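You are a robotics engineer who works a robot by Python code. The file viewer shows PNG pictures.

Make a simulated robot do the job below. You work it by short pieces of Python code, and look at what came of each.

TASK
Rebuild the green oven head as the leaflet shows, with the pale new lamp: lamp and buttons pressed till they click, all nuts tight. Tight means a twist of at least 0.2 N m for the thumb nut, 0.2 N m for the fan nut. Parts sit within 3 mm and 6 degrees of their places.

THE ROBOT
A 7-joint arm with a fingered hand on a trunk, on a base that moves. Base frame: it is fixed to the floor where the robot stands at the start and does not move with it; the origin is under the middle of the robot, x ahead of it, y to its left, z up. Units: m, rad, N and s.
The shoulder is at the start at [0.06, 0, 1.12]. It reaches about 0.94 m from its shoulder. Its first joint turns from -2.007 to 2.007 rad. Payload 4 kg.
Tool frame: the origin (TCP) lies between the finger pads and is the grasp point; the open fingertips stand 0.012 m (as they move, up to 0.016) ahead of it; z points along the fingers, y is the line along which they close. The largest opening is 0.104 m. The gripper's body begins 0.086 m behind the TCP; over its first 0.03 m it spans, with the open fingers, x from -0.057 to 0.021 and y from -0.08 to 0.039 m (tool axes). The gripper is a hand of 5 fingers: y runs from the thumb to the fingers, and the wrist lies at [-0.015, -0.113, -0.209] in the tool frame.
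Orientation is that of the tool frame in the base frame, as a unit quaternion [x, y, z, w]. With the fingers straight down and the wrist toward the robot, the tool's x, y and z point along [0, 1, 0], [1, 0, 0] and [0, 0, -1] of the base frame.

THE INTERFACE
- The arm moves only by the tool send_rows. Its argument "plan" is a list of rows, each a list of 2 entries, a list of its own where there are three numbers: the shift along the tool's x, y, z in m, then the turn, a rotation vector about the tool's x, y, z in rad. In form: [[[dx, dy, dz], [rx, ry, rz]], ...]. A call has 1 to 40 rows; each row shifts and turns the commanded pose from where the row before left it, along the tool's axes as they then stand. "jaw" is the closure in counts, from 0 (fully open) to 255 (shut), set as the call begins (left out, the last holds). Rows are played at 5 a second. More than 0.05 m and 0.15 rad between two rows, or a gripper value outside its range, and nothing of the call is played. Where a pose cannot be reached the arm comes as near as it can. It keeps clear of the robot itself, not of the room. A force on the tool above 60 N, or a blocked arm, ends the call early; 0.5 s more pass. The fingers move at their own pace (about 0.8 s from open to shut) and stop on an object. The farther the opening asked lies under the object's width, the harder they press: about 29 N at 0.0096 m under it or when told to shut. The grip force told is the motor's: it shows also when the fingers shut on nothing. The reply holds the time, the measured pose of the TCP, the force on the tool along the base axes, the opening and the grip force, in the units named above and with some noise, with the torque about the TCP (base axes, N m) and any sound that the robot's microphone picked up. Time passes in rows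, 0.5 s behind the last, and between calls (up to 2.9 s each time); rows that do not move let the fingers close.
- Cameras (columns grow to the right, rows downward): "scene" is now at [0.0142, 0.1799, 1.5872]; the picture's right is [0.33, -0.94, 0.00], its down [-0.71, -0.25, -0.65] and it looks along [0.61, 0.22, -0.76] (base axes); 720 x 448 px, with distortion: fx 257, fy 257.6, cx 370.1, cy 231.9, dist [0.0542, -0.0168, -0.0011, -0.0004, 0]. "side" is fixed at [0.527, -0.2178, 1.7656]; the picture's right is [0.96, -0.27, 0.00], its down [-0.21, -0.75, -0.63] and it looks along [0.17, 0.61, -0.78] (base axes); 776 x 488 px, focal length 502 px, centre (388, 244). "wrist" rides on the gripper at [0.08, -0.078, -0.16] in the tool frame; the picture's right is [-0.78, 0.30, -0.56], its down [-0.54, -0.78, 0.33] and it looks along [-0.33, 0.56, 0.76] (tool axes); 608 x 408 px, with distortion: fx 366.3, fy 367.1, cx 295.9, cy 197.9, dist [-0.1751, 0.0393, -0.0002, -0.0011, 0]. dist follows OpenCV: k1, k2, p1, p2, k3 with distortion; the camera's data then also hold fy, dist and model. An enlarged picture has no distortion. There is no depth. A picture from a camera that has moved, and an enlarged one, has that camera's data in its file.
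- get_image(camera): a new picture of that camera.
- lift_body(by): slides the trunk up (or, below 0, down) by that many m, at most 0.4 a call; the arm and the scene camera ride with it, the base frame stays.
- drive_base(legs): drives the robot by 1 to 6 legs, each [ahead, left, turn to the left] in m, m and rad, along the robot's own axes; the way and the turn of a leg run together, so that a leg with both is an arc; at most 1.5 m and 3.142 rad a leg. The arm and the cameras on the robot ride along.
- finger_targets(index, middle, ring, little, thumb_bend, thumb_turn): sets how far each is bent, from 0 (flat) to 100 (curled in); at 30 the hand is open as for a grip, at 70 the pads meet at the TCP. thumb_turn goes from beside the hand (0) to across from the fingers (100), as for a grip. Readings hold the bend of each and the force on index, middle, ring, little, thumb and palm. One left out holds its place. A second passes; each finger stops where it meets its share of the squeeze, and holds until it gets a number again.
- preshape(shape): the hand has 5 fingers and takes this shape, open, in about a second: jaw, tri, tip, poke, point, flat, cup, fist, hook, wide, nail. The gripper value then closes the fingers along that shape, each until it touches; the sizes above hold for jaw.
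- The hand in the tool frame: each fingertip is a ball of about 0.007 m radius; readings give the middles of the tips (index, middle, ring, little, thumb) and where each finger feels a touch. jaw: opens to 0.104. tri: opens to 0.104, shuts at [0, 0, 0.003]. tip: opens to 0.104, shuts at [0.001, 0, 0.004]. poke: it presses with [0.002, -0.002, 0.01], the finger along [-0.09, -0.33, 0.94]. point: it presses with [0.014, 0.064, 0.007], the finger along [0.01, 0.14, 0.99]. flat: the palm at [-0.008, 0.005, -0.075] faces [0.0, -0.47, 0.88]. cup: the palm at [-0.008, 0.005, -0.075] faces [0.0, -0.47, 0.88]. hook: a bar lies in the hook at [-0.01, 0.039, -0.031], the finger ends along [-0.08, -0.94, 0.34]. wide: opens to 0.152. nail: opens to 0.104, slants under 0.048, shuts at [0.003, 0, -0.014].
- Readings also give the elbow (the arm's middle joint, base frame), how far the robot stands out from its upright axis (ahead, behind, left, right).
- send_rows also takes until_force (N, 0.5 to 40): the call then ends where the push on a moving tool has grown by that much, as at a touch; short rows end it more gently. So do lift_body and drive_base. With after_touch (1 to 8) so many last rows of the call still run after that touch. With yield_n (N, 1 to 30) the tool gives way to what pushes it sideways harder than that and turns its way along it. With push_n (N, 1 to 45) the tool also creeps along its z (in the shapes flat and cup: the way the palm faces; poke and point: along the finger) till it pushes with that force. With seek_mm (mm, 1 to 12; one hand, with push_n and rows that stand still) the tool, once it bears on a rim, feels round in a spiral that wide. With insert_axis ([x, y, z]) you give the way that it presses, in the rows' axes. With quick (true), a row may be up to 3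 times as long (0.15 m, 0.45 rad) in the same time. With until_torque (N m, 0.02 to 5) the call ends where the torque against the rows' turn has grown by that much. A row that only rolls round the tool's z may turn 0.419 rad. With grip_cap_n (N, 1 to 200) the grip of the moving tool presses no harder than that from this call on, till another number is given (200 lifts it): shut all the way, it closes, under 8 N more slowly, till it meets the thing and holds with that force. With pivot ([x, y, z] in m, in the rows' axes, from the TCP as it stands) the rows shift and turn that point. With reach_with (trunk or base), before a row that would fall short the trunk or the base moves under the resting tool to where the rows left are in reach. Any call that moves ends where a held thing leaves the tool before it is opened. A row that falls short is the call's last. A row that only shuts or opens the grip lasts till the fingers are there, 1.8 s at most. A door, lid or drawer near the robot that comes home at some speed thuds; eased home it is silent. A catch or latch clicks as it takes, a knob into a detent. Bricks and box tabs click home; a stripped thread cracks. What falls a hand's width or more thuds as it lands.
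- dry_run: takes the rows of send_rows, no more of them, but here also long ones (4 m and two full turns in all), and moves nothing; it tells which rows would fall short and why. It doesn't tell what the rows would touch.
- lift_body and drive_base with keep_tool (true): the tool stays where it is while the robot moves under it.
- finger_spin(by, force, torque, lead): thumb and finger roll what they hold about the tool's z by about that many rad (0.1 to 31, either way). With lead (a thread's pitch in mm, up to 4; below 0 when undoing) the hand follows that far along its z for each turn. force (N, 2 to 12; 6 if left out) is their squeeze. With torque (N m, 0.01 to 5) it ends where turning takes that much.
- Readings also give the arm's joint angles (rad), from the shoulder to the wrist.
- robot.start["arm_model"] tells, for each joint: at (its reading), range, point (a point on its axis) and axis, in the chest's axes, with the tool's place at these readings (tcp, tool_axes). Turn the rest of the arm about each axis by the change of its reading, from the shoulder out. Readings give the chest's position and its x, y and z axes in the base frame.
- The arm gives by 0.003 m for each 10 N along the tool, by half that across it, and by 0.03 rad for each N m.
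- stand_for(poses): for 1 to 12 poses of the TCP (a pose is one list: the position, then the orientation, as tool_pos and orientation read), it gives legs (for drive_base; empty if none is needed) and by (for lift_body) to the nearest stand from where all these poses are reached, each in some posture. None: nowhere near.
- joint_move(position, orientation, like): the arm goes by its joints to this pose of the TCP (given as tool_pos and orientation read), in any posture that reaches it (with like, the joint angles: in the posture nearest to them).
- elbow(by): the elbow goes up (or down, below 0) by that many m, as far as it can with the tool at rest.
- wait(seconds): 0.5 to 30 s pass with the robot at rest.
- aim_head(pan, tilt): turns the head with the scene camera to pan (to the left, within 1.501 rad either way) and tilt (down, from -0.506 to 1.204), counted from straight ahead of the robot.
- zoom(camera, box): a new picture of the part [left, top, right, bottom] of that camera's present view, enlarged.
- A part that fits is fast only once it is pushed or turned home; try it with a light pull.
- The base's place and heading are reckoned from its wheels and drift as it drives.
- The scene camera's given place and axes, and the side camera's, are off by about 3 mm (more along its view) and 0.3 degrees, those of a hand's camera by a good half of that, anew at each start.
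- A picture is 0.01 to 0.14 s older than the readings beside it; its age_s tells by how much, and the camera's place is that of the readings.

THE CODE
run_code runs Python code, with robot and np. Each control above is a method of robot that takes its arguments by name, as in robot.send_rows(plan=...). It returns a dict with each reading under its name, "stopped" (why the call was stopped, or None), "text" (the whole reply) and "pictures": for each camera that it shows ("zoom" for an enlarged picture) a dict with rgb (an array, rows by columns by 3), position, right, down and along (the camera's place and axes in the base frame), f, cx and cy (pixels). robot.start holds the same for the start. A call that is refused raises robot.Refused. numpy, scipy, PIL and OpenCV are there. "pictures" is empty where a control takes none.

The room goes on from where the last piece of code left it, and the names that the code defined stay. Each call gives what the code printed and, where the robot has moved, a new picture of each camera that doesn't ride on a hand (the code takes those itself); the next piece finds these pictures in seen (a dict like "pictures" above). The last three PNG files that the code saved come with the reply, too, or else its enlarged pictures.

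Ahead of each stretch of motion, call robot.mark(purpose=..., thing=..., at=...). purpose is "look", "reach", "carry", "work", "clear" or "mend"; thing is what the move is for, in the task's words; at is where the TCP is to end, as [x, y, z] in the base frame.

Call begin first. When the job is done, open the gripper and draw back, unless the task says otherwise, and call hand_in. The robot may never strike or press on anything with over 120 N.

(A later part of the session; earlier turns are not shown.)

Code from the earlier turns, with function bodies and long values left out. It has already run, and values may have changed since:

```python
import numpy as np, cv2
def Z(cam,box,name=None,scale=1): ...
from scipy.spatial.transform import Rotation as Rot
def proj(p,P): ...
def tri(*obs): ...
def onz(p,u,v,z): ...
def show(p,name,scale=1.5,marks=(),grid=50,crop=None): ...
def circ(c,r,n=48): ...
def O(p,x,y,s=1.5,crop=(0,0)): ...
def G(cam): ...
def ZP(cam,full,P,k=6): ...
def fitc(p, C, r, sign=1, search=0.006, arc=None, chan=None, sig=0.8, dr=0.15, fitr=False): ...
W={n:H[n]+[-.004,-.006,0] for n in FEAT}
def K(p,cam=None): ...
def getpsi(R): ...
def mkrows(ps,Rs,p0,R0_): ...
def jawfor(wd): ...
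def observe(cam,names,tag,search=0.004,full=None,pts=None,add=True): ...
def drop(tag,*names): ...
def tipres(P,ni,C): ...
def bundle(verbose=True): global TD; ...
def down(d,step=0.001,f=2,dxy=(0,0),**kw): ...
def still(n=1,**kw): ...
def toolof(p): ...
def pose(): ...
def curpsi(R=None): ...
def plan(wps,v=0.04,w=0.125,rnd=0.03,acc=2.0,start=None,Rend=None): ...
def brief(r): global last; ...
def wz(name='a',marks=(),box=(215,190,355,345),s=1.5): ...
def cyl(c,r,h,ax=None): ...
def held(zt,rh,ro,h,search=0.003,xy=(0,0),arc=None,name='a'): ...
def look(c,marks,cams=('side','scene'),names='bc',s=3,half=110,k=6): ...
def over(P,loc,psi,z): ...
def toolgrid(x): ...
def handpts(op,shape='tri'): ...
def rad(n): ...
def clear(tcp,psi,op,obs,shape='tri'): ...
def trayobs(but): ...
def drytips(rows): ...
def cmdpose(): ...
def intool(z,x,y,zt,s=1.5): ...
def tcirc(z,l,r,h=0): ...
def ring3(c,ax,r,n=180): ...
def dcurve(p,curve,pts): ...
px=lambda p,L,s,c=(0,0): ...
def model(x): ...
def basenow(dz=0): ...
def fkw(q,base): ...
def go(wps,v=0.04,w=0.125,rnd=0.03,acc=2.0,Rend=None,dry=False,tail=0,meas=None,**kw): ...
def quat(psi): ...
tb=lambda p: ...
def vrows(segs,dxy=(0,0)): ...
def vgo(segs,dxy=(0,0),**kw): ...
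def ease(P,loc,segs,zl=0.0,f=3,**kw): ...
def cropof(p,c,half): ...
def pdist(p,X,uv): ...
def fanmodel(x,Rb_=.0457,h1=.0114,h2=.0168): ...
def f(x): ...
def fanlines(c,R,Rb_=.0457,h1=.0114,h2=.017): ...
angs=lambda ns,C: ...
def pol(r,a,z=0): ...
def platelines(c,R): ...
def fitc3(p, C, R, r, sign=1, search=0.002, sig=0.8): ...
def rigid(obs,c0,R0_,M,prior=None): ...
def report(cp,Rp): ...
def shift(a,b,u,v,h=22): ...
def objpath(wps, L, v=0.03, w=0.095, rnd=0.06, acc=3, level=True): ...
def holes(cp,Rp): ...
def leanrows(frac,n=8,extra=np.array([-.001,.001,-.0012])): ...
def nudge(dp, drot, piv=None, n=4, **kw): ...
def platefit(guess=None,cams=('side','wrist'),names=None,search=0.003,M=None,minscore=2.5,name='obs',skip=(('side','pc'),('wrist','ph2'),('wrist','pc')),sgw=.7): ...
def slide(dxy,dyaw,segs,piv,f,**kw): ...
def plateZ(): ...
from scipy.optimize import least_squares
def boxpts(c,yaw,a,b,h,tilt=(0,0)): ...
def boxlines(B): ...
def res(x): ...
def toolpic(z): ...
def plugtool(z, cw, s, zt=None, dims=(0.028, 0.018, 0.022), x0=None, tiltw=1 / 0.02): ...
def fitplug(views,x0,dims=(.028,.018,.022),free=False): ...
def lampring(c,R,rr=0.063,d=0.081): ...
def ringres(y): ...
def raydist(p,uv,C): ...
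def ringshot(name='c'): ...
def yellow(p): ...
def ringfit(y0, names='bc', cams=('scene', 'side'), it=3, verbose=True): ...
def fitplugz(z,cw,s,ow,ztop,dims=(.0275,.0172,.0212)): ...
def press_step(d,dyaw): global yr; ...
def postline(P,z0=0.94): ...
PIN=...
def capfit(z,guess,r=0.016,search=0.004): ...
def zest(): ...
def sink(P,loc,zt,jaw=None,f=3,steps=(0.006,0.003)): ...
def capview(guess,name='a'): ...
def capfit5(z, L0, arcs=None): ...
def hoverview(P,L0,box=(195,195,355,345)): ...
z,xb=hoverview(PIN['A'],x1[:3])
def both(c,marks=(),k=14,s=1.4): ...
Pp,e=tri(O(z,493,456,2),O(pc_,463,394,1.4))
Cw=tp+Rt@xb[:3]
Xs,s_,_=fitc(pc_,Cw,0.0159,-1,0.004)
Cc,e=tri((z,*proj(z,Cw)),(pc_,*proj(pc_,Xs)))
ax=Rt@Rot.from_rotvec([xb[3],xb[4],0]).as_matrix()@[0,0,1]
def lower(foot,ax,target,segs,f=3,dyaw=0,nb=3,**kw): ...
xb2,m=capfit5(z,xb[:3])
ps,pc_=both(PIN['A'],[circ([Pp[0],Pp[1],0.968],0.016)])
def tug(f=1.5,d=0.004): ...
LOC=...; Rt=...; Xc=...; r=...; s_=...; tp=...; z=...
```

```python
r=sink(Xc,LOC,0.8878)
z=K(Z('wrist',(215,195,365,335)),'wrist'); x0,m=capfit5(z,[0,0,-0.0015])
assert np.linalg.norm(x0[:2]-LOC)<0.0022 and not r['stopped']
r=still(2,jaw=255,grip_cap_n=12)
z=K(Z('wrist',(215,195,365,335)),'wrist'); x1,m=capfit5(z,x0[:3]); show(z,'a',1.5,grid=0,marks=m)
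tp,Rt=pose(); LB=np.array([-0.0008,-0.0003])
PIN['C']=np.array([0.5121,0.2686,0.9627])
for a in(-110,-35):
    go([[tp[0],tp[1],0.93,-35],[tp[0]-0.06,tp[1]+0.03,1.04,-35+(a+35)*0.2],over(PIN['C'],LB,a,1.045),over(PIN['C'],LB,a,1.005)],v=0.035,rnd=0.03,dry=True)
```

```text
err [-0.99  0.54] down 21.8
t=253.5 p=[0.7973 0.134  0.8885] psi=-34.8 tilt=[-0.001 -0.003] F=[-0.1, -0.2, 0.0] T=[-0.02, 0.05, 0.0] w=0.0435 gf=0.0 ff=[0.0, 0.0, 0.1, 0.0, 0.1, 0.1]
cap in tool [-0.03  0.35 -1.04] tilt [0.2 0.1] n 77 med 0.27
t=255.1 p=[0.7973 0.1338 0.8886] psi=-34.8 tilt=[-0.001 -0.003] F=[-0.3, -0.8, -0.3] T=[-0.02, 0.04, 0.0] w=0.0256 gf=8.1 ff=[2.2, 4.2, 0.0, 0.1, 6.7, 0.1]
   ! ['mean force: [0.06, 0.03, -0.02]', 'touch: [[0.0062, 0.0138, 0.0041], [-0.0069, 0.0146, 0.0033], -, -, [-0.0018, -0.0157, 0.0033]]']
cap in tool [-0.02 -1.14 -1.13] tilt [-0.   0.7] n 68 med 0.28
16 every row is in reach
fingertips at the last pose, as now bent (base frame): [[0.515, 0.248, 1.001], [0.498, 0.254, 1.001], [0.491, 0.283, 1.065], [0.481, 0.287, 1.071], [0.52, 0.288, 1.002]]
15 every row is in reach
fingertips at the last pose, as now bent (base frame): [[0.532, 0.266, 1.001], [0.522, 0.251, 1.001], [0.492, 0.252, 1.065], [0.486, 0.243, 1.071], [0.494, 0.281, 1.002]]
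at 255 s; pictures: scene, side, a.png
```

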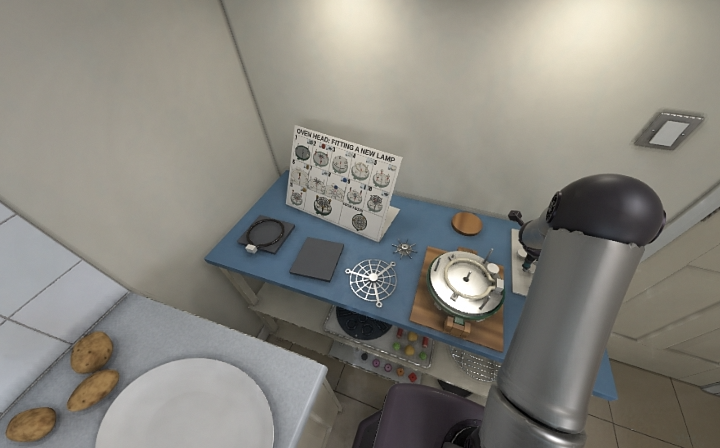

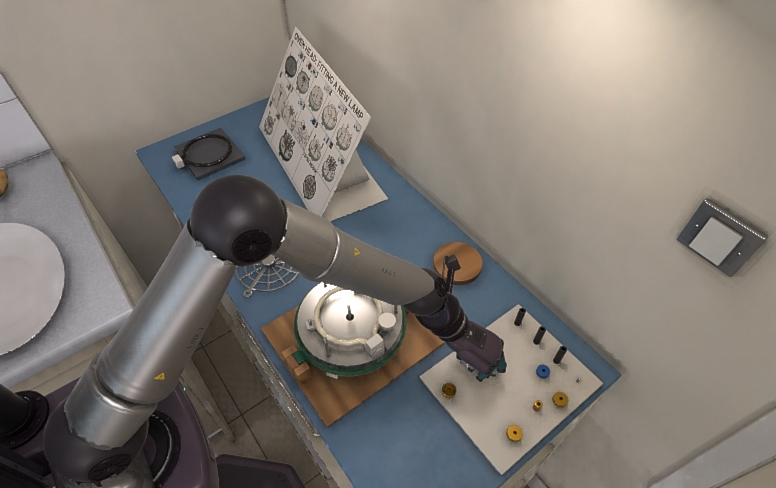

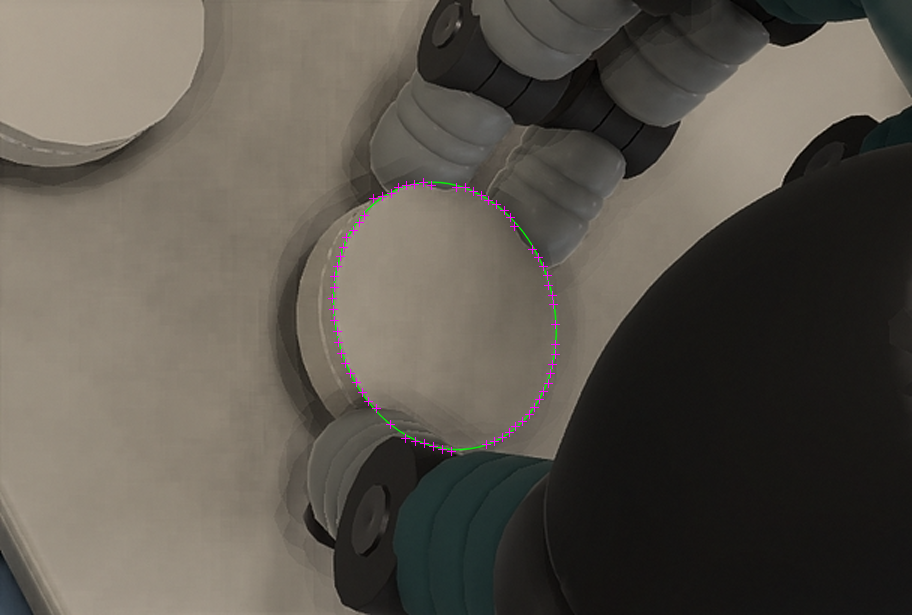

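```python
robot.mark(purpose='carry',thing='white button 2',at=[float(PIN['C'][0]),float(PIN['C'][1]),0.966])
a=-105
r=go([[tp[0],tp[1],0.93,-35],[tp[0]-0.06,tp[1]+0.03,1.04,-35+(a+35)*0.2],over(PIN['C'],LB,a,1.045),over(PIN['C'],LB,a,1.006)],v=0.035,rnd=0.03)
z,xb=hoverview(PIN['C'],x1[:3])
tp,Rt=pose(); ps,pc_=both(PIN['C']+[0,0,0.02],[circ(PIN['C'],0.0013),circ(tp+Rt@xb[:3],0.016)])
```

```text
t=259.0 p=[0.5127 0.2679 1.007 ] psi=-105.2 tilt=[-0.002  0.   ] F=[-0.4, 0.8, 0.4] T=[-0.03, 0.03, -0.01] w=0.0248 gf=12.1 ff=[4.6, 6.5, 0.0, 0.0, 10.7, 0.0]
   ! ['touch: [[0.0062, 0.0125, 0.0039], [-0.0073, 0.0145, 0.0038], -, -, [-0.0007, -0.0159, 0.0029]]']
   q [-0.438, 0.447, -0.028, 1.801, -0.305, 1.47, 2.723]
cap in tool [-0.4  -0.82 -0.96] tilt [ 0.5 -0.1] n 67 med 0.25
z 1.0063 1.007
at 259 s; pictures: scene, side, a.png, b.png, c.png
```

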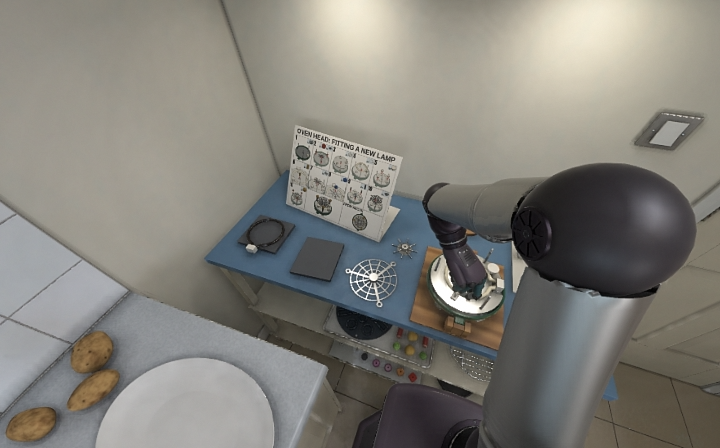

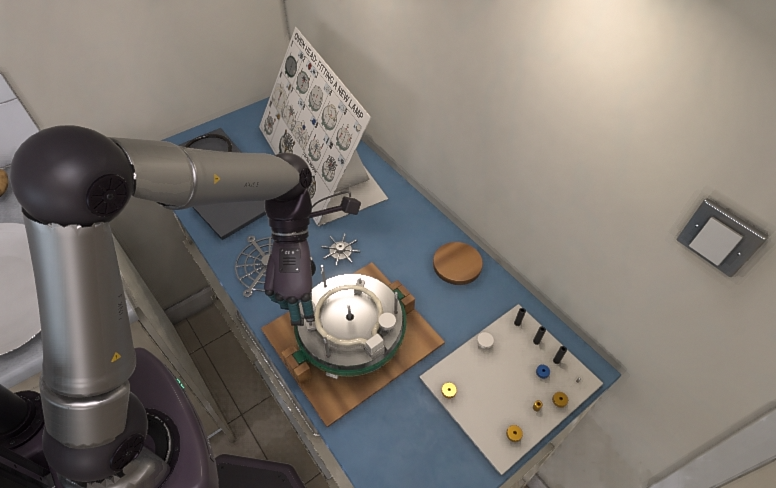

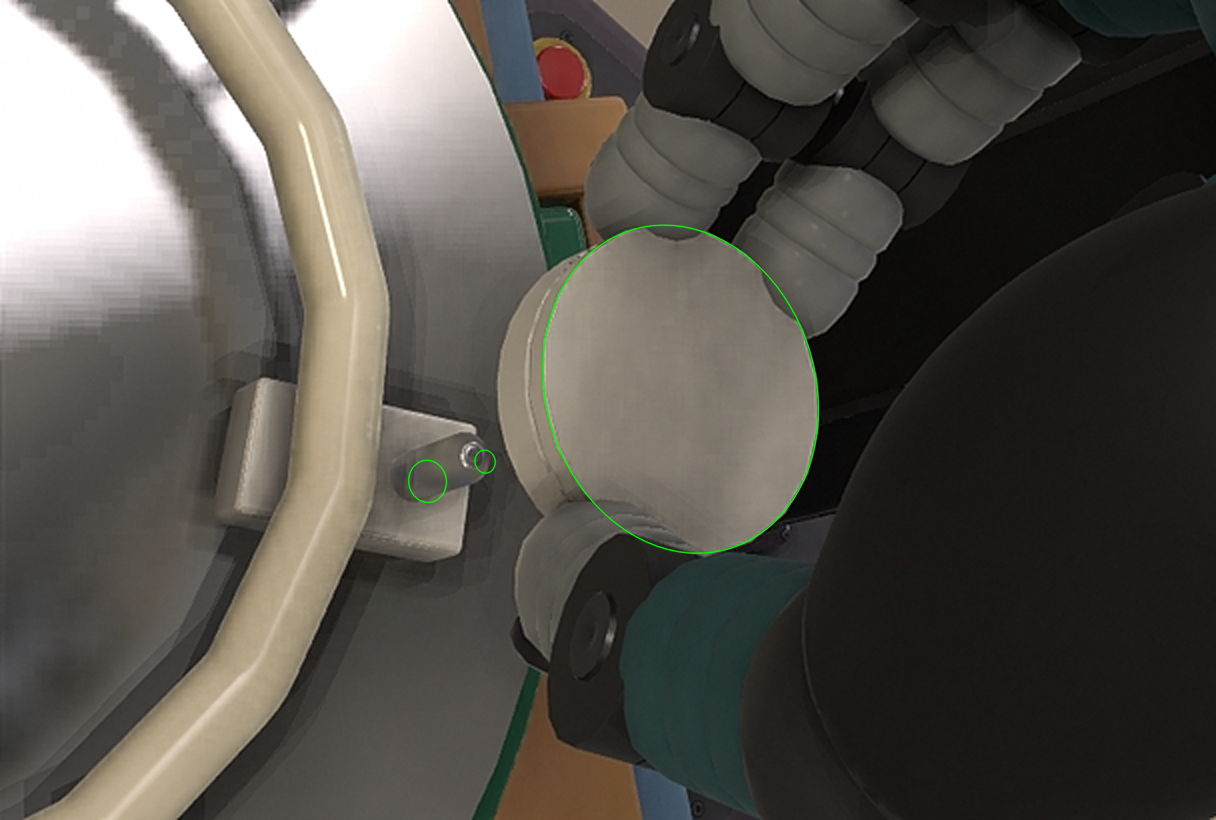

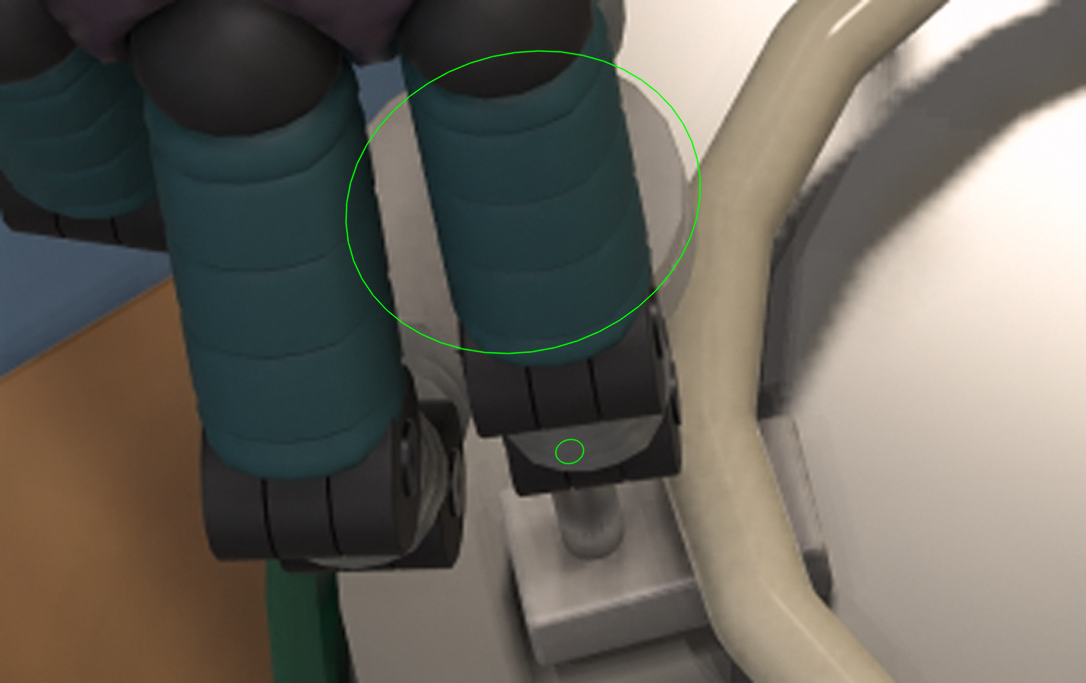

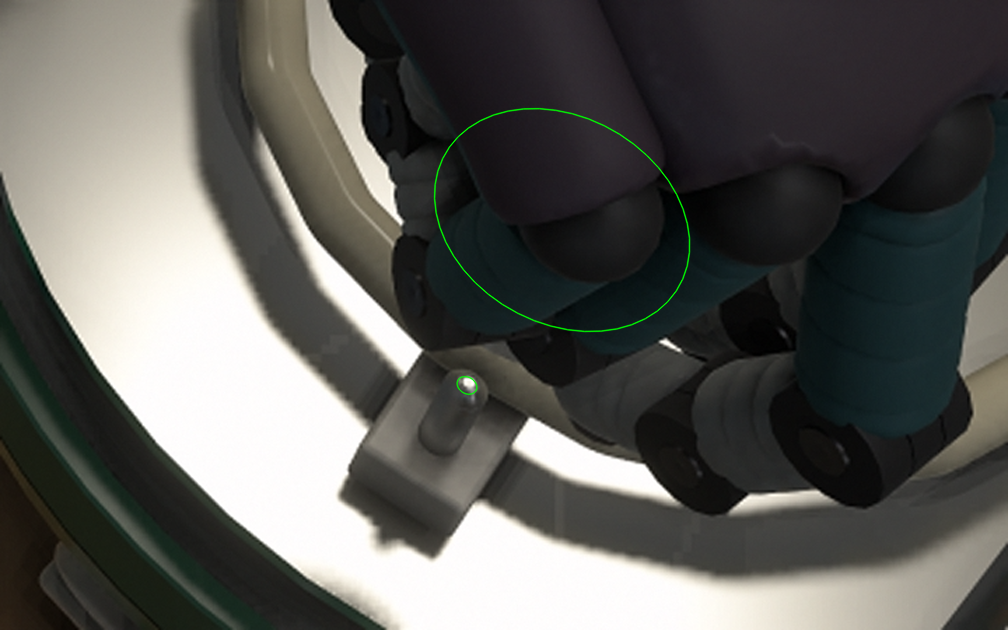

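```python
def alongray(z,L,zt):
    q=toolpic(z); o=q['position']; return o+(np.array(L)-o)*(zt-o[2])/(L[2]-o[2])
Lc=alongray(z,xb[:3],0.0); Cc=tp+Rt@Lc; ax=Rt@Rot.from_rotvec([xb[3],xb[4],0]).as_matrix()@[0,0,1]
Pp=onz(*O(z,473,455,2),0.9627); print(Lc*1000,Pp,((Pp-Cc-ax*0.02)*1000).round(2))
d=Cc[2]-0.02-0.9627
r=lower(Cc+ax*0.02,ax,Pp,[(d-0.004,0.005),(0.008,0.002),(0.015,0.003)],f=3.5)
z=K(Z('wrist',(195,195,355,345)),'wrist'); xb2,m=capfit5(z,xb[:3]); show(z,'a',2,grid=0,marks=m[:1])
```

```text
[-0.8825 -0.3536  0.    ] [0.5137 0.2682 0.9627] [  0.9   -0.03 -23.57]
t=262.4 p=[0.5133 0.2681 0.9668] psi=-105.2 tilt=[-0.011 -0.007] F=[-1.2, 1.4, 0.6] T=[-0.05, 0.04, -0.01] w=0.0252 gf=12.7 ff=[4.9, 7.7, 0.0, 0.0, 11.1, 0.0]
   ! ['touch: [[0.0058, 0.0132, 0.0032], [-0.0074, 0.0137, 0.0042], -, -, [-0.0009, -0.0161, 0.0028]]', 'heard: snap', "stopped in row 13: the force on the tool changed by as much as was asked; the commanded pose now lies on the row's line, as far along as the tool got"]
   sunk 40.2 39.6
cap in tool [-0.67 -0.96 -1.39] tilt [ 0.6 -0.2] n 69 med 0.26
at 262 s; pictures: scene, side, a.png
```

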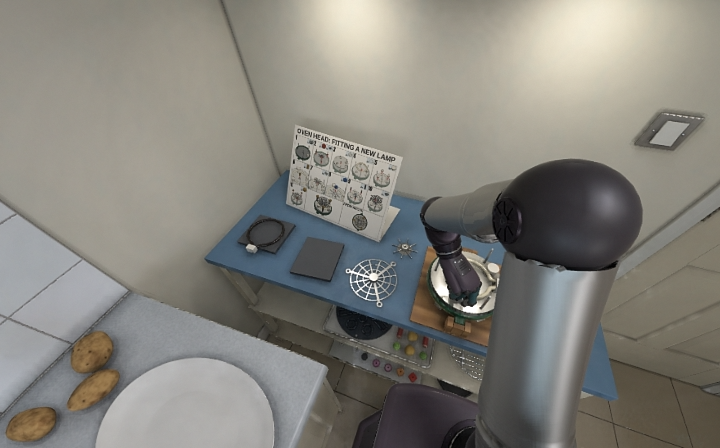

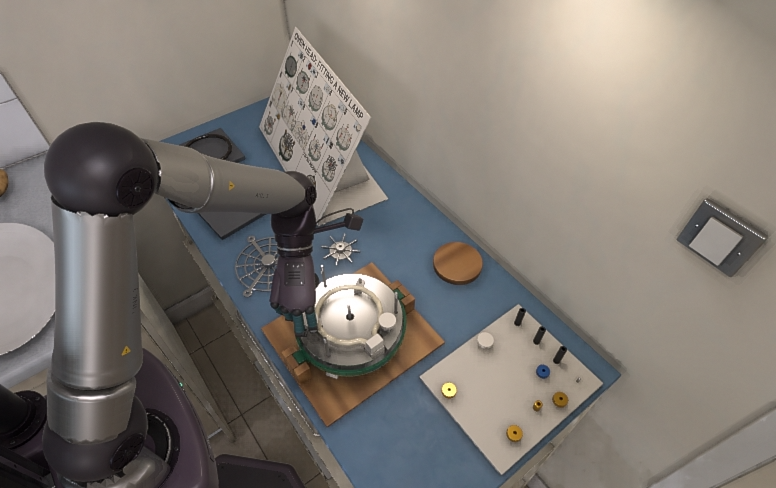

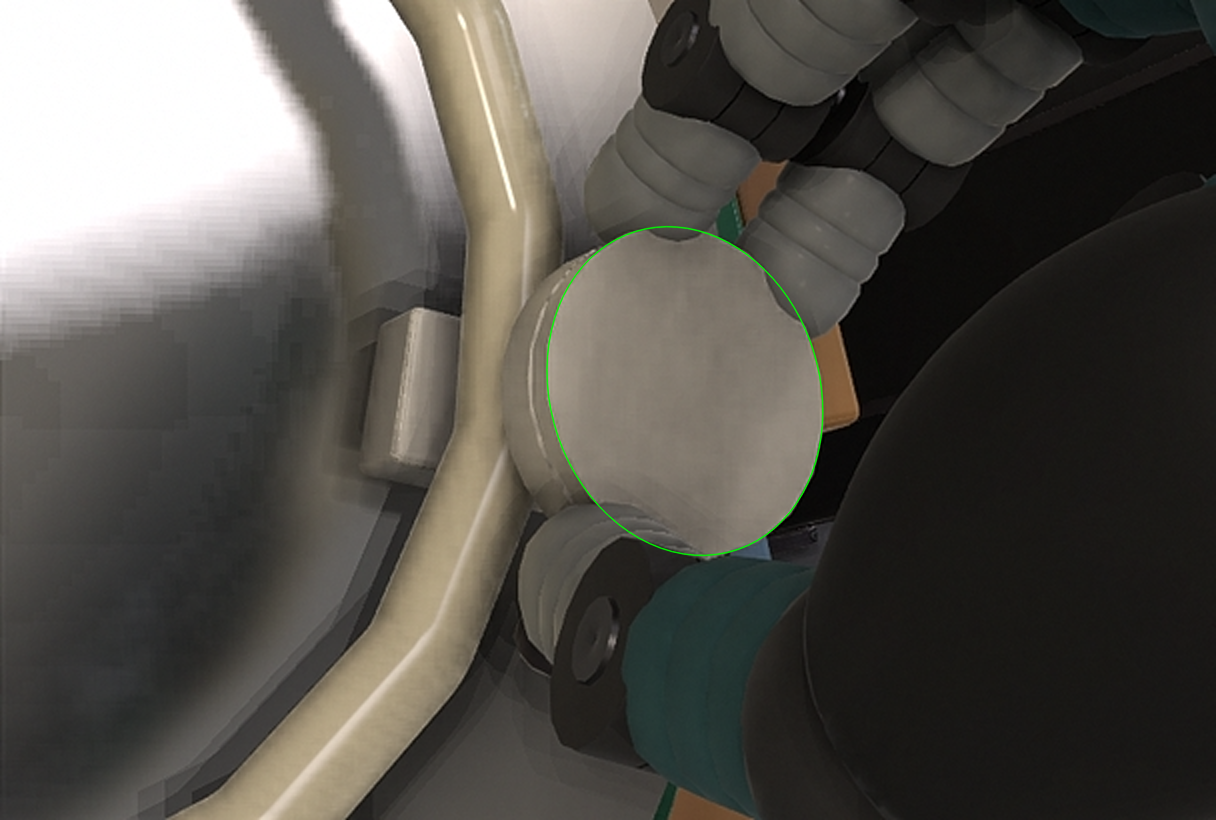

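```python
robot.mark(purpose='work',thing='white button 2',at=[0.5133,0.2681,0.9675])
r=tug(1.5,0.004)
if r['stopped'] and not r.get('heard'):
    robot.mark(purpose='clear',thing='white button 2',at=[0.5133,0.2681,1.04])
    r=still(1,jaw=jawfor(0.042))
    tp,Rt=pose(); robot.mark(purpose='reach',thing='white button 3',at=[float(W['b1'][0]),float(W['b1'][1]),0.888])
    r=go([[tp[0],tp[1],1.045,-105],[0.76,0.195,1.04,-55],over(W['b1'],LOC,-50,0.97),over(W['b1'],LOC,-50,0.91)],v=0.035,rnd=0.035)
    z=K(Z('wrist',(195,215,355,350)),'wrist'); Xc,s_,rr=capfit(z,W['b1']); print(Xc,s_,rr)
    show(z,'a',1.5,grid=0,marks=[circ(Xc,rr)])
    s2=ringshot('c')
```

```text
t=263.9 p=[0.5126 0.2671 0.967 ] psi=-105.2 tilt=[-0.011 -0.007] F=[-0.8, -0.3, -1.2] T=[-0.07, 0.04, 0.02] w=0.0244 gf=12.1 ff=[4.9, 7.5, 0.0, 0.1, 10.2, 0.0]
   ! ['touch: [[0.0058, 0.0144, 0.004], [-0.0068, 0.0134, 0.003], -, -, [-0.0011, -0.0164, 0.0028]]', "stopped in row 5: the force on the tool changed by as much as was asked; the commanded pose now lies on the row's line, as far along as the tool got"]
   rose 0.2 stopped True None
t=265.4 p=[0.5135 0.2675 0.9681] psi=-105.2 tilt=[-0.011 -0.007] F=[0.4, 0.8, 0.3] T=[0.02, -0.02, -0.01] w=0.0434 gf=0.2 ff=[0.0, 0.1, 0.1, 0.0, 0.0, 0.1]
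   ! ['mean force: [-0.04, -0.01, -0.06]']
t=269.1 p=[0.835  0.1751 0.9091] psi=-50.2 tilt=[0.004 0.001] F=[0.2, -0.4, -0.5] T=[0.02, -0.02, -0.01] w=0.0434 gf=0.1 ff=[0.1, 0.0, 0.0, 0.0, 0.0, 0.0]
   q [-0.002, 0.913, -0.086, 1.321, -0.766, 0.803, 1.71]
[0.8357 0.1756 0.8893] 3.123233405712273 0.01584983707071166
at 269 s; pictures: scene, side, a.png, c.png
```

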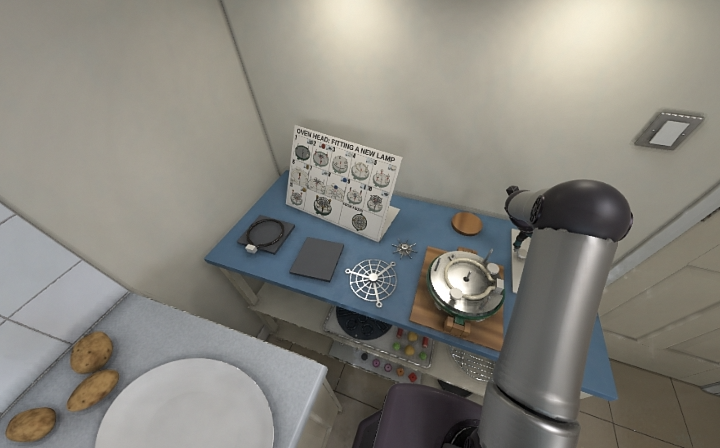

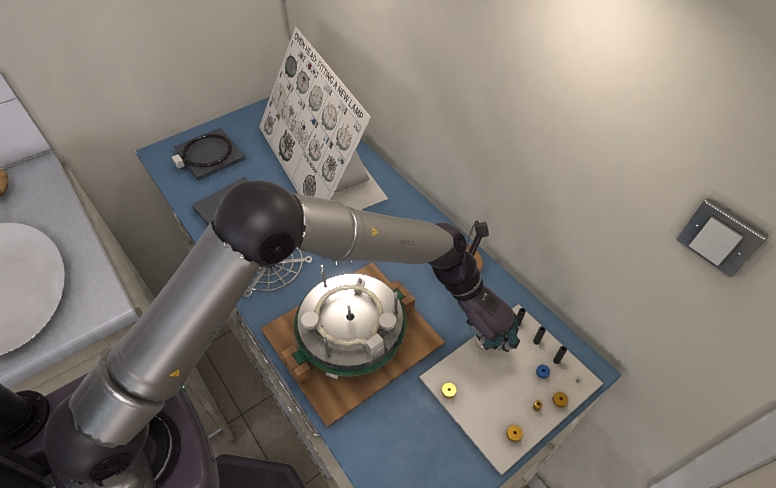

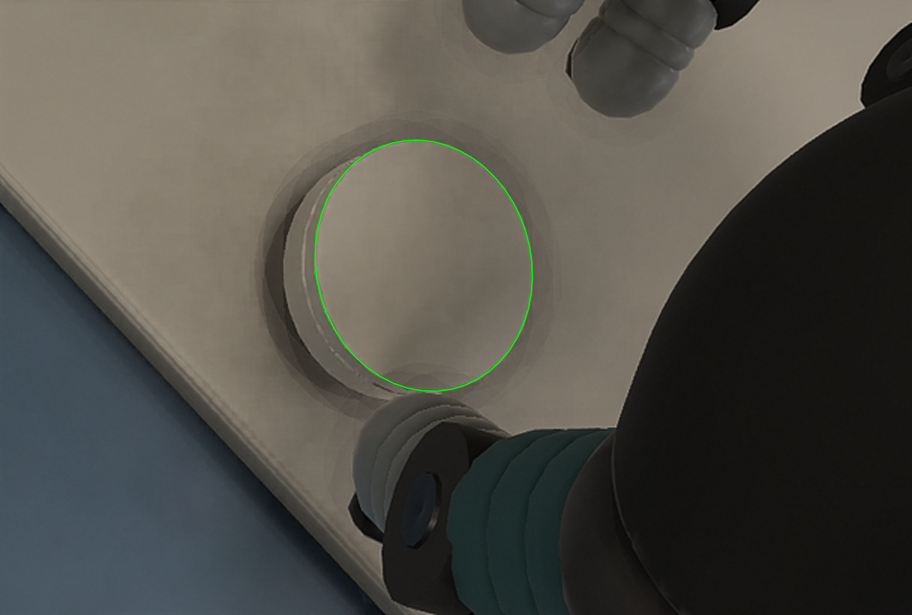

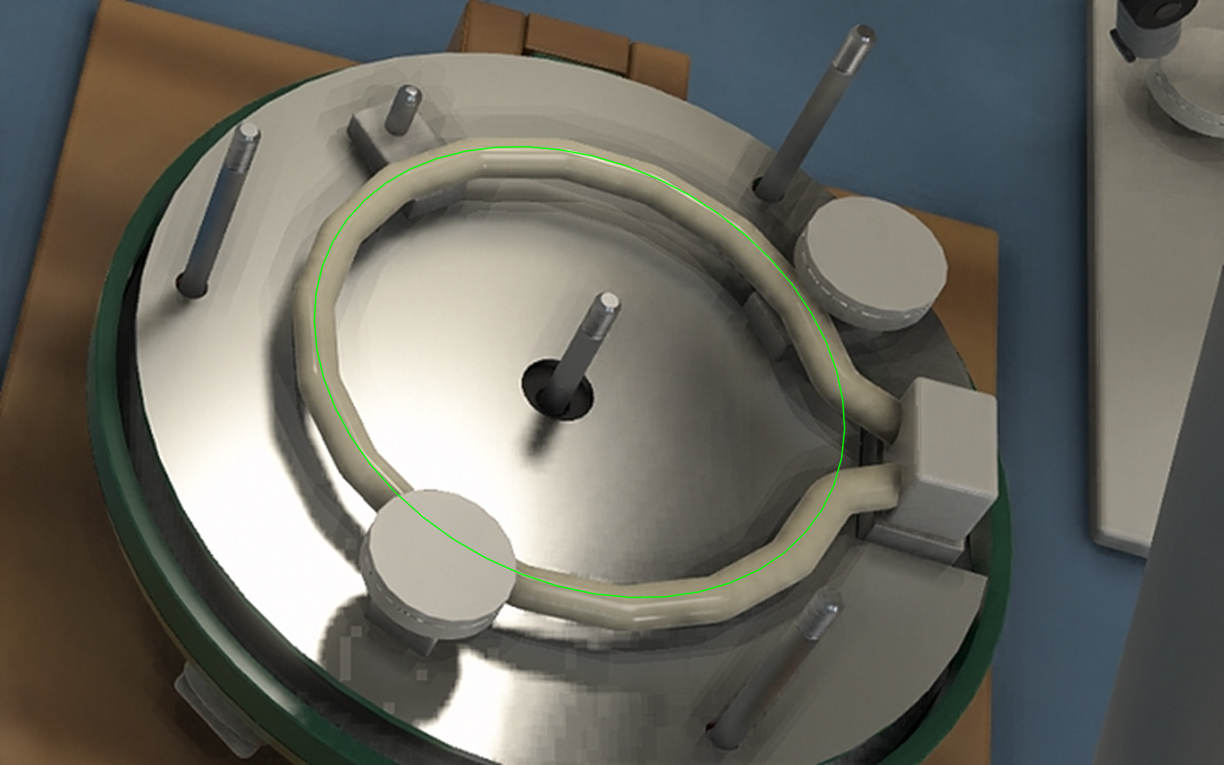

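```python
r=sink(Xc,LOC,0.8873)
z=K(Z('wrist',(215,195,365,335)),'wrist'); x0,m=capfit5(z,[0,0,-0.002])
assert np.linalg.norm(x0[:2]-LOC)<0.0022 and not r['stopped']
r=still(2,jaw=255,grip_cap_n=12)
z=K(Z('wrist',(215,195,365,335)),'wrist'); x1,m=capfit5(z,x0[:3])
assert np.abs(np.degrees(x1[3:])).max()<5 and r['finger_force']>5
tp,Rt=pose(); PIN['B']=np.array([0.6238,0.3346,0.9627]); a=-55
robot.mark(purpose='carry',thing='white button 3',at=[float(PIN['B'][0]),float(PIN['B'][1]),0.966])
r=go([[tp[0],tp[1],0.93,-50],[tp[0]-0.06,tp[1]+0.045,1.045,-52],over(PIN['B'],LB,a,1.045),over(PIN['B'],LB,a,1.006)],v=0.035,rnd=0.03)
z,xb=hoverview(PIN['B'],x1[:3])
tp,Rt=pose(); ps,pc_=both(PIN['B']+[0,0,0.02],[circ(PIN['B'],0.0013),circ(tp+Rt@xb[:3],0.016)])
```

```text
err [-0.36  1.16] down 22.2
t=270.6 p=[0.836  0.1775 0.8867] psi=-50.1 tilt=[0.002 0.005] F=[0.2, 0.2, -0.7] T=[0.0, -0.02, 0.04] w=0.0434 gf=0.1 ff=[0.1, 0.0, 0.1, 0.1, 0.0, 0.1]
cap in tool [-0.53 -0.01 -2.05] tilt [-3.6 -4.8] n 64 med 0.42
t=272.2 p=[0.8359 0.1775 0.8865] psi=-50.1 tilt=[0.002 0.005] F=[0.5, 0.4, 0.1] T=[-0.01, 0.04, -0.03] w=0.026 gf=8.0 ff=[2.8, 3.9, 0.1, 0.0, 6.9, 0.1]
   ! ['mean force: [0.05, 0.1, 0.04]', 'touch: [[0.0059, 0.0139, 0.0012], [-0.0081, 0.0149, 0.0031], -, -, [-0.002, -0.0139, 0.0005]]']
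cap in tool [-1.45 -0.36 -3.39] tilt [-2.4 -0.3] n 60 med 0.41
t=275.5 p=[0.6248 0.3336 1.0066] psi=-55.1 tilt=[-0.001 -0.003] F=[-0.5, 0.7, -0.7] T=[-0.02, -0.02, 0.02] w=0.0227 gf=11.5 ff=[3.5, 6.6, 0.0, 0.0, 10.4, 0.1]
   ! ['touch: [[0.0061, 0.0123, 0.0022], [-0.0087, 0.0153, 0.0027], -, -, [-0.0016, -0.0146, 0.0023]]']
   q [-0.422, 0.543, 0.028, 1.651, -0.705, 1.196, 2.115]
cap in tool [-1.81 -0.35 -3.55] tilt [-0.7 -1.5] n 53 med 0.44
z 1.0061 1.0066
at 276 s; pictures: scene, side, a.png, b.png, c.png
```

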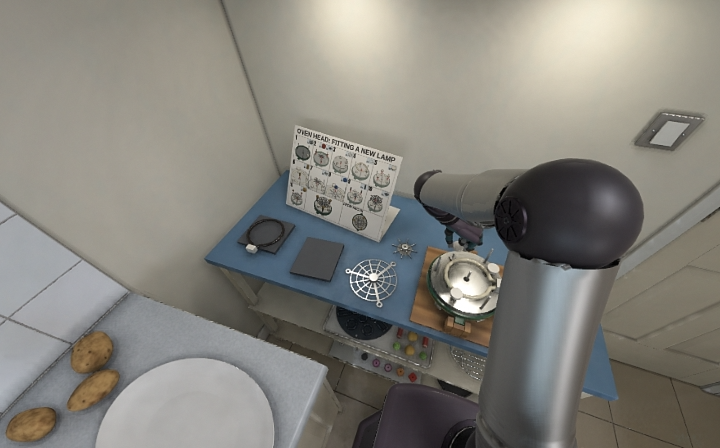

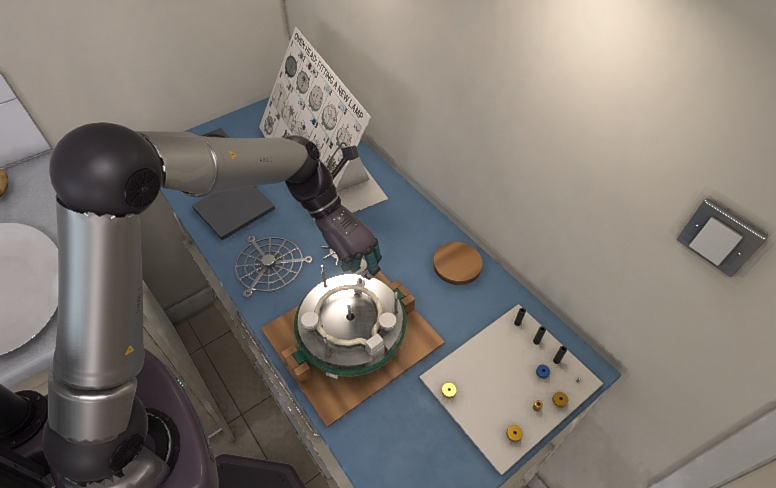

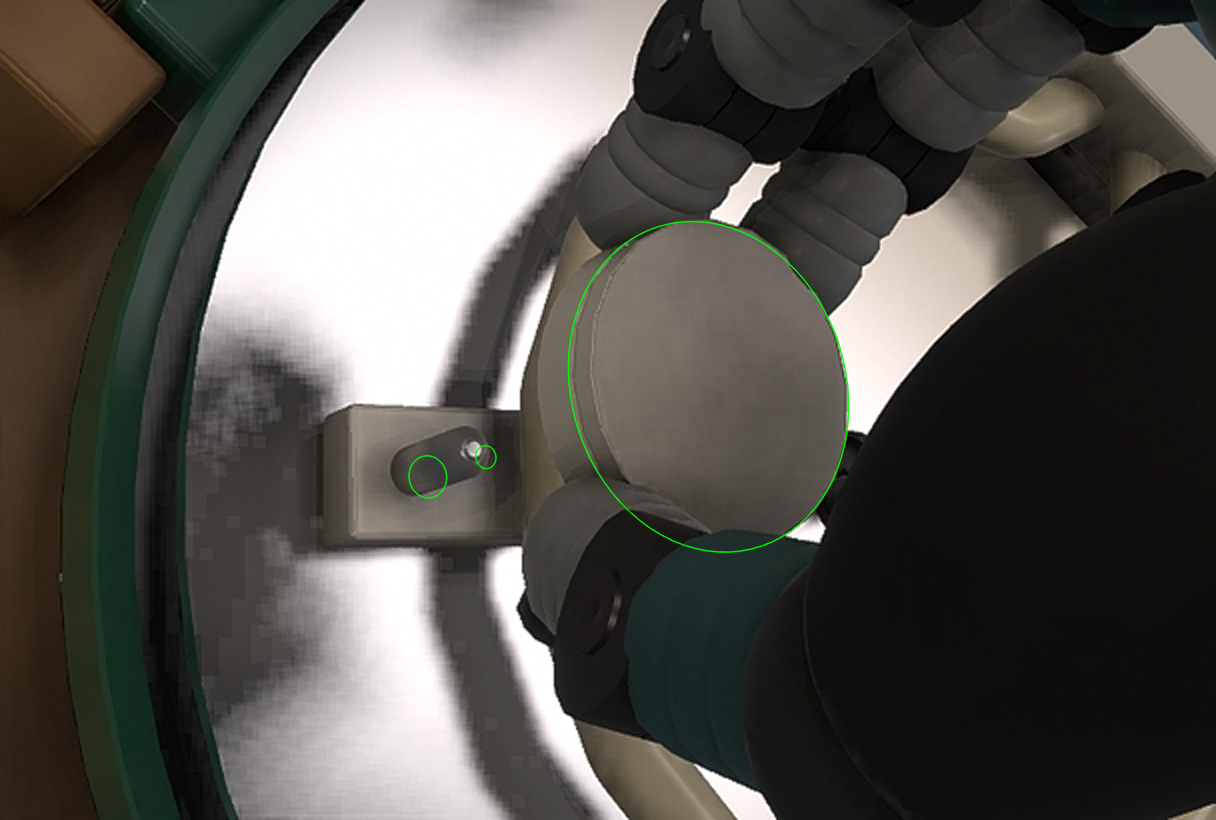

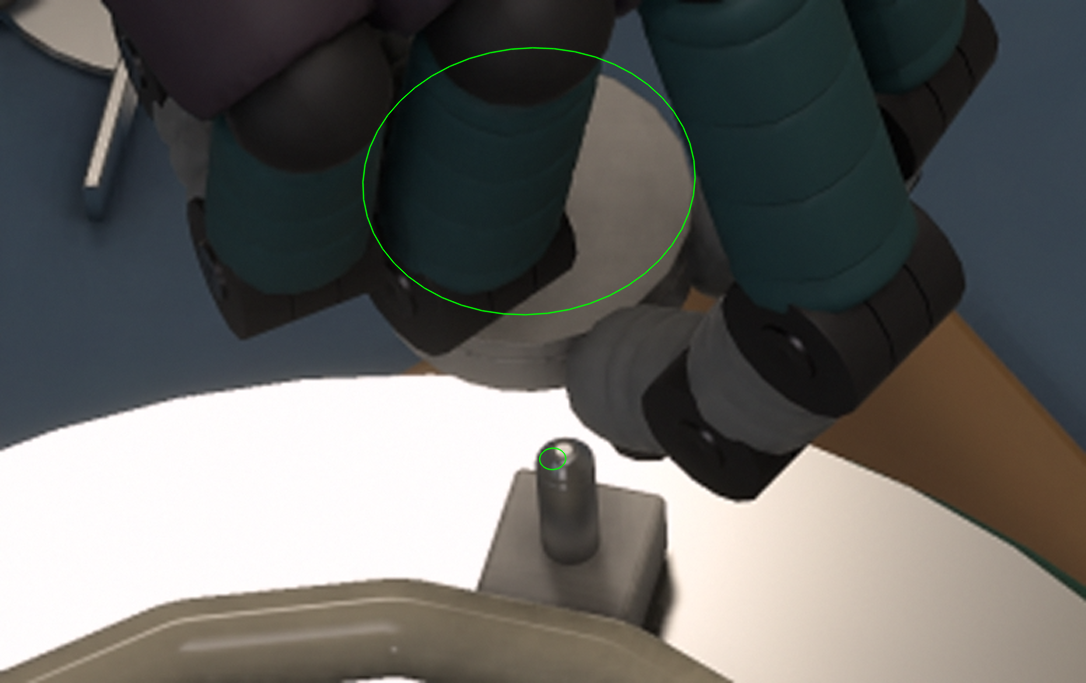

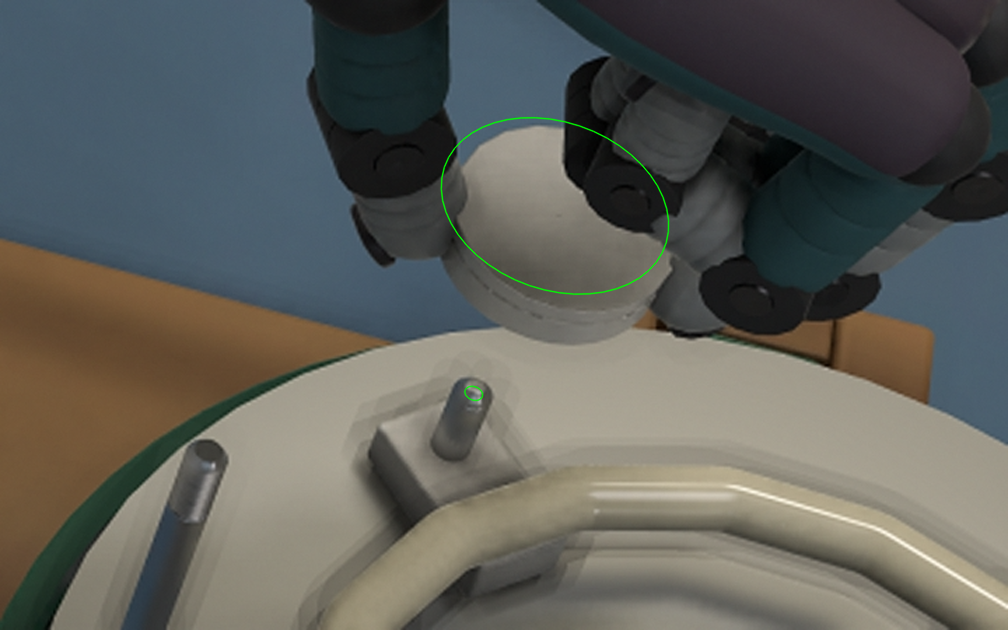

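```python
zz=K(Z('wrist',(248,228,330,300)),'wrist')
def stretch(p,lo=1,hi=90):
    q=dict(p); f=p['rgb'].astype(float); a,b=np.percentile(f,lo),np.percentile(f,hi); q['rgb']=np.clip((f-a)/(b-a)*255,0,255).astype(np.uint8); return q
show(stretch(zz,1,85),'a',2,grid=0)
Cg=tp+Rt@np.array([-0.002,0,-0.001])
pc2=K(ZP('scene',K(G('scene'),'scene'),Cg,24)); show(pc2,'c',1.6,grid=0)
ps2=K(ZP('side',K(G('side'),'side'),Cg,22)); show(ps2,'b',1.5,grid=0)
```

```text
at 276 s; pictures: a.png, c.png, b.png
```

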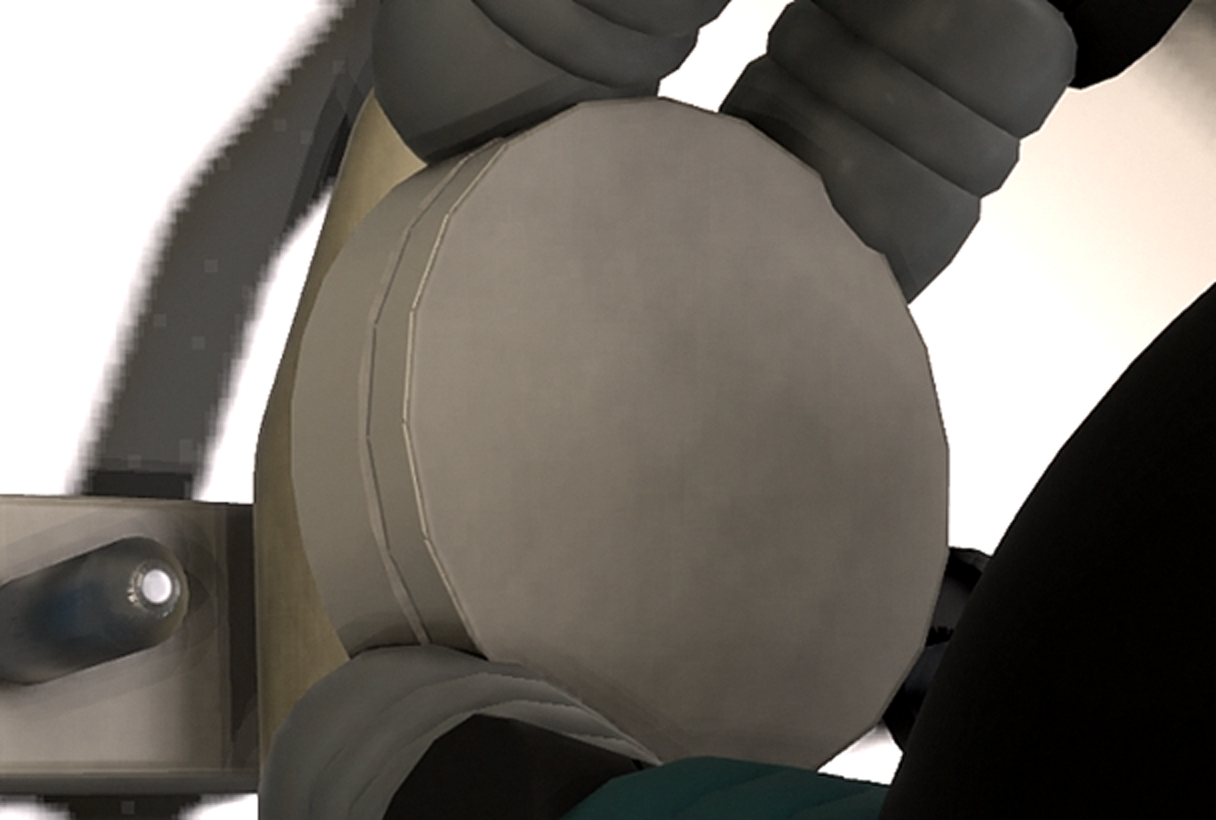

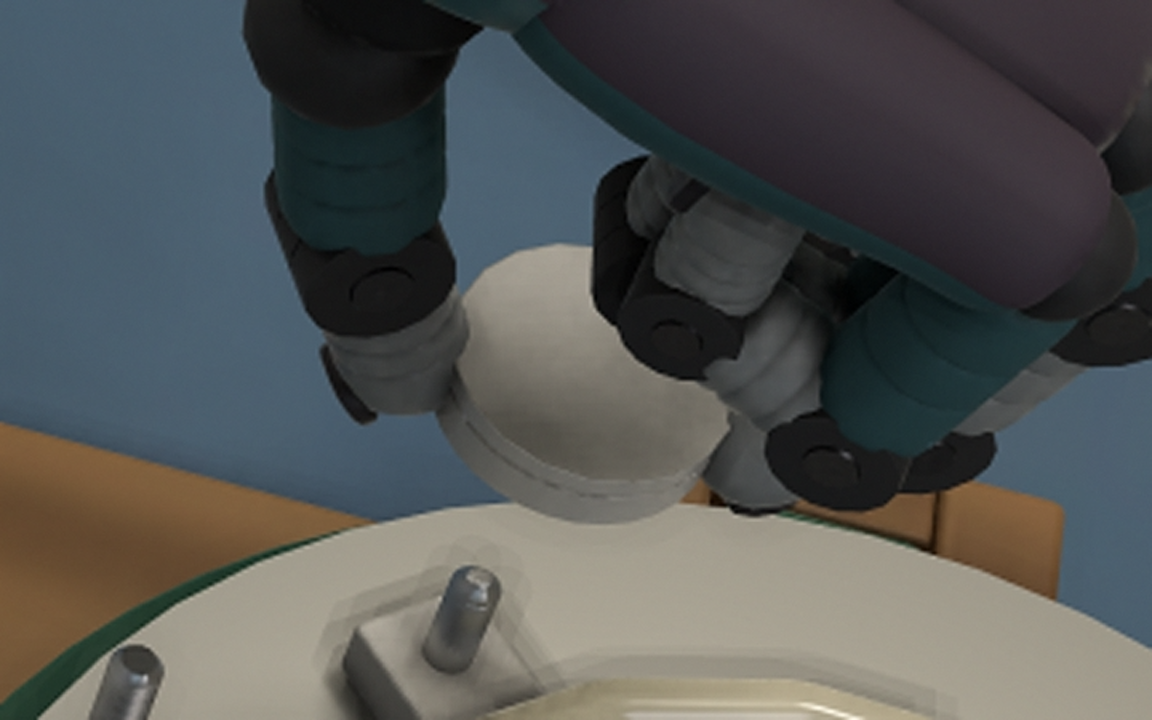

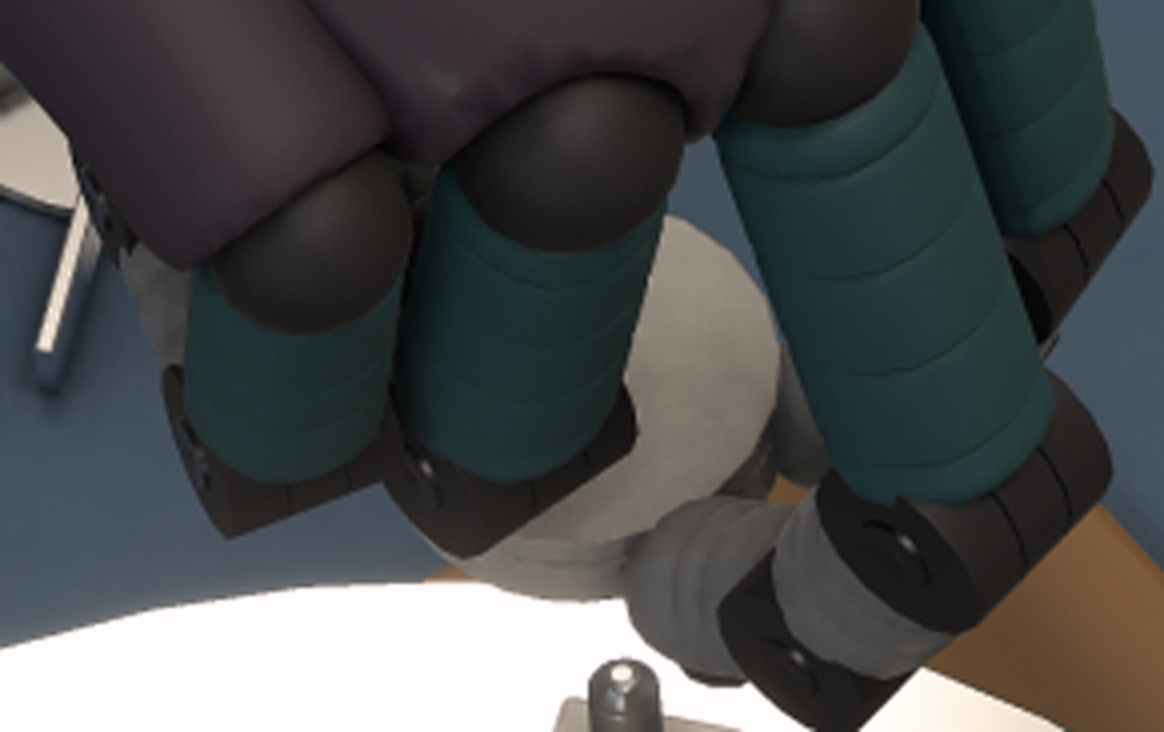

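```python
V=[(zz,2,[(505,140),(446,212),(413,310),(406,424),(427,540),(477,648),(580,102),(660,97),(745,120),(820,172),(887,255),(928,348),(948,450),(947,552),(922,648),(880,722)],(155,586),1.0),
(pc2,1.6,[(507,253),(553,243),(478,275),(458,375),(480,412),(520,448),(570,474),(625,480),(675,474),(712,455),(728,425)],(478,579),0.5),
(ps2,1.5,[(668,214),(725,248),(765,292),(782,345),(778,400),(752,455),(712,495),(590,543),(520,540)],(621,673),0.5)]
Pp,e=tri(*[O(p,*t,s) for p,s,_,t,_ in V[1:]]); print(Pp,e); Pp[2]=0.9627
def circfit(V,Pp,c0,r,prior=0.3):
    offs=[np.array(O(p,*t,s)[1:])-proj(p,Pp) for p,s,_,t,_ in V]
    def res(x):
        C=x[:3]+circ([0,0,0],r,720)@Rot.from_rotvec([x[3],x[4],0]).as_matrix().T; e=[]
        for (p,s,L,t,wt),o in zip(V,offs):
            q=proj(p,C)+o; k=np.linalg.norm(x[:3]-p['position'])/p['f']*1000
            for u in px(p,L,s):
                i=np.linalg.norm(q-u,axis=1).argmin(); tt=q[(i+1)%720]-q[i-1]; tt/=np.linalg.norm(tt); e.append((u-q[i])@[tt[1],-tt[0]]*k*wt)
        return np.r_[e,x[3:]*prior]
    sol=least_squares(res,np.r_[c0,0,0],x_scale=[.001]*3+[.01]*2,diff_step=None,loss='soft_l1',f_scale=0.15); x=sol.x
    ax=Rot.from_rotvec([x[3],x[4],0]).as_matrix()@[0,0,-1]; print('c',x[:3].round(4),'tilt',np.degrees(x[3:]).round(1),'rms mm',sol.fun.std().round(2)); return x[:3],ax
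Cc,ax=circfit(V,Pp,Cg,0.016); circfit(V[:1],Pp,Cg,0.016)
print(ax,((Pp-Cc-ax*0.02)*1000).round(2))
```

```text
[0.6249 0.3351 0.9627] [0.00024798073726040867, 0.00024798073726032844]
c [0.6229 0.3324 1.0091] tilt [ 3.8 -1.9] rms mm 0.09
c [0.6229 0.3332 1.0102] tilt [ 4.1 -2.7] rms mm 0.06
[ 0.0331  0.0662 -0.9973] [  1.35   1.38 -26.48]
at 276 s; pictures: none, as the robot has not moved
```

```python
d=Cc[2]-0.02-0.9627
r=lower(Cc+ax*0.02,ax,Pp,[(d-0.004,0.005),(0.008,0.002),(0.015,0.003)],f=3.5)
z=K(Z('wrist',(195,195,355,345)),'wrist'); show(z,'a',2,grid=0)
ps,pc_=both(PIN['B'],[circ([Pp[0],Pp[1],0.9675],0.016)])
```

```text
t=279.0 p=[0.6275 0.3377 0.9655] psi=-55.1 tilt=[-0.035 -0.07 ] F=[0.2, -0.1, 1.8] T=[0.0, -0.01, 0.03] w=0.0226 gf=12.2 ff=[3.6, 8.0, 0.0, 0.0, 10.3, 0.0]
   ! ['touch: [[0.006, 0.0133, 0.003], [-0.0098, 0.0149, 0.0046], -, -, [-0.0018, -0.0135, 0.0016]]', "stopped in row 14: the force on the tool changed by as much as was asked; the commanded pose now lies on the row's line, as far along as the tool got"]
   sunk 41.1 40.0
at 279 s; pictures: scene, side, a.png, b.png, c.png
```

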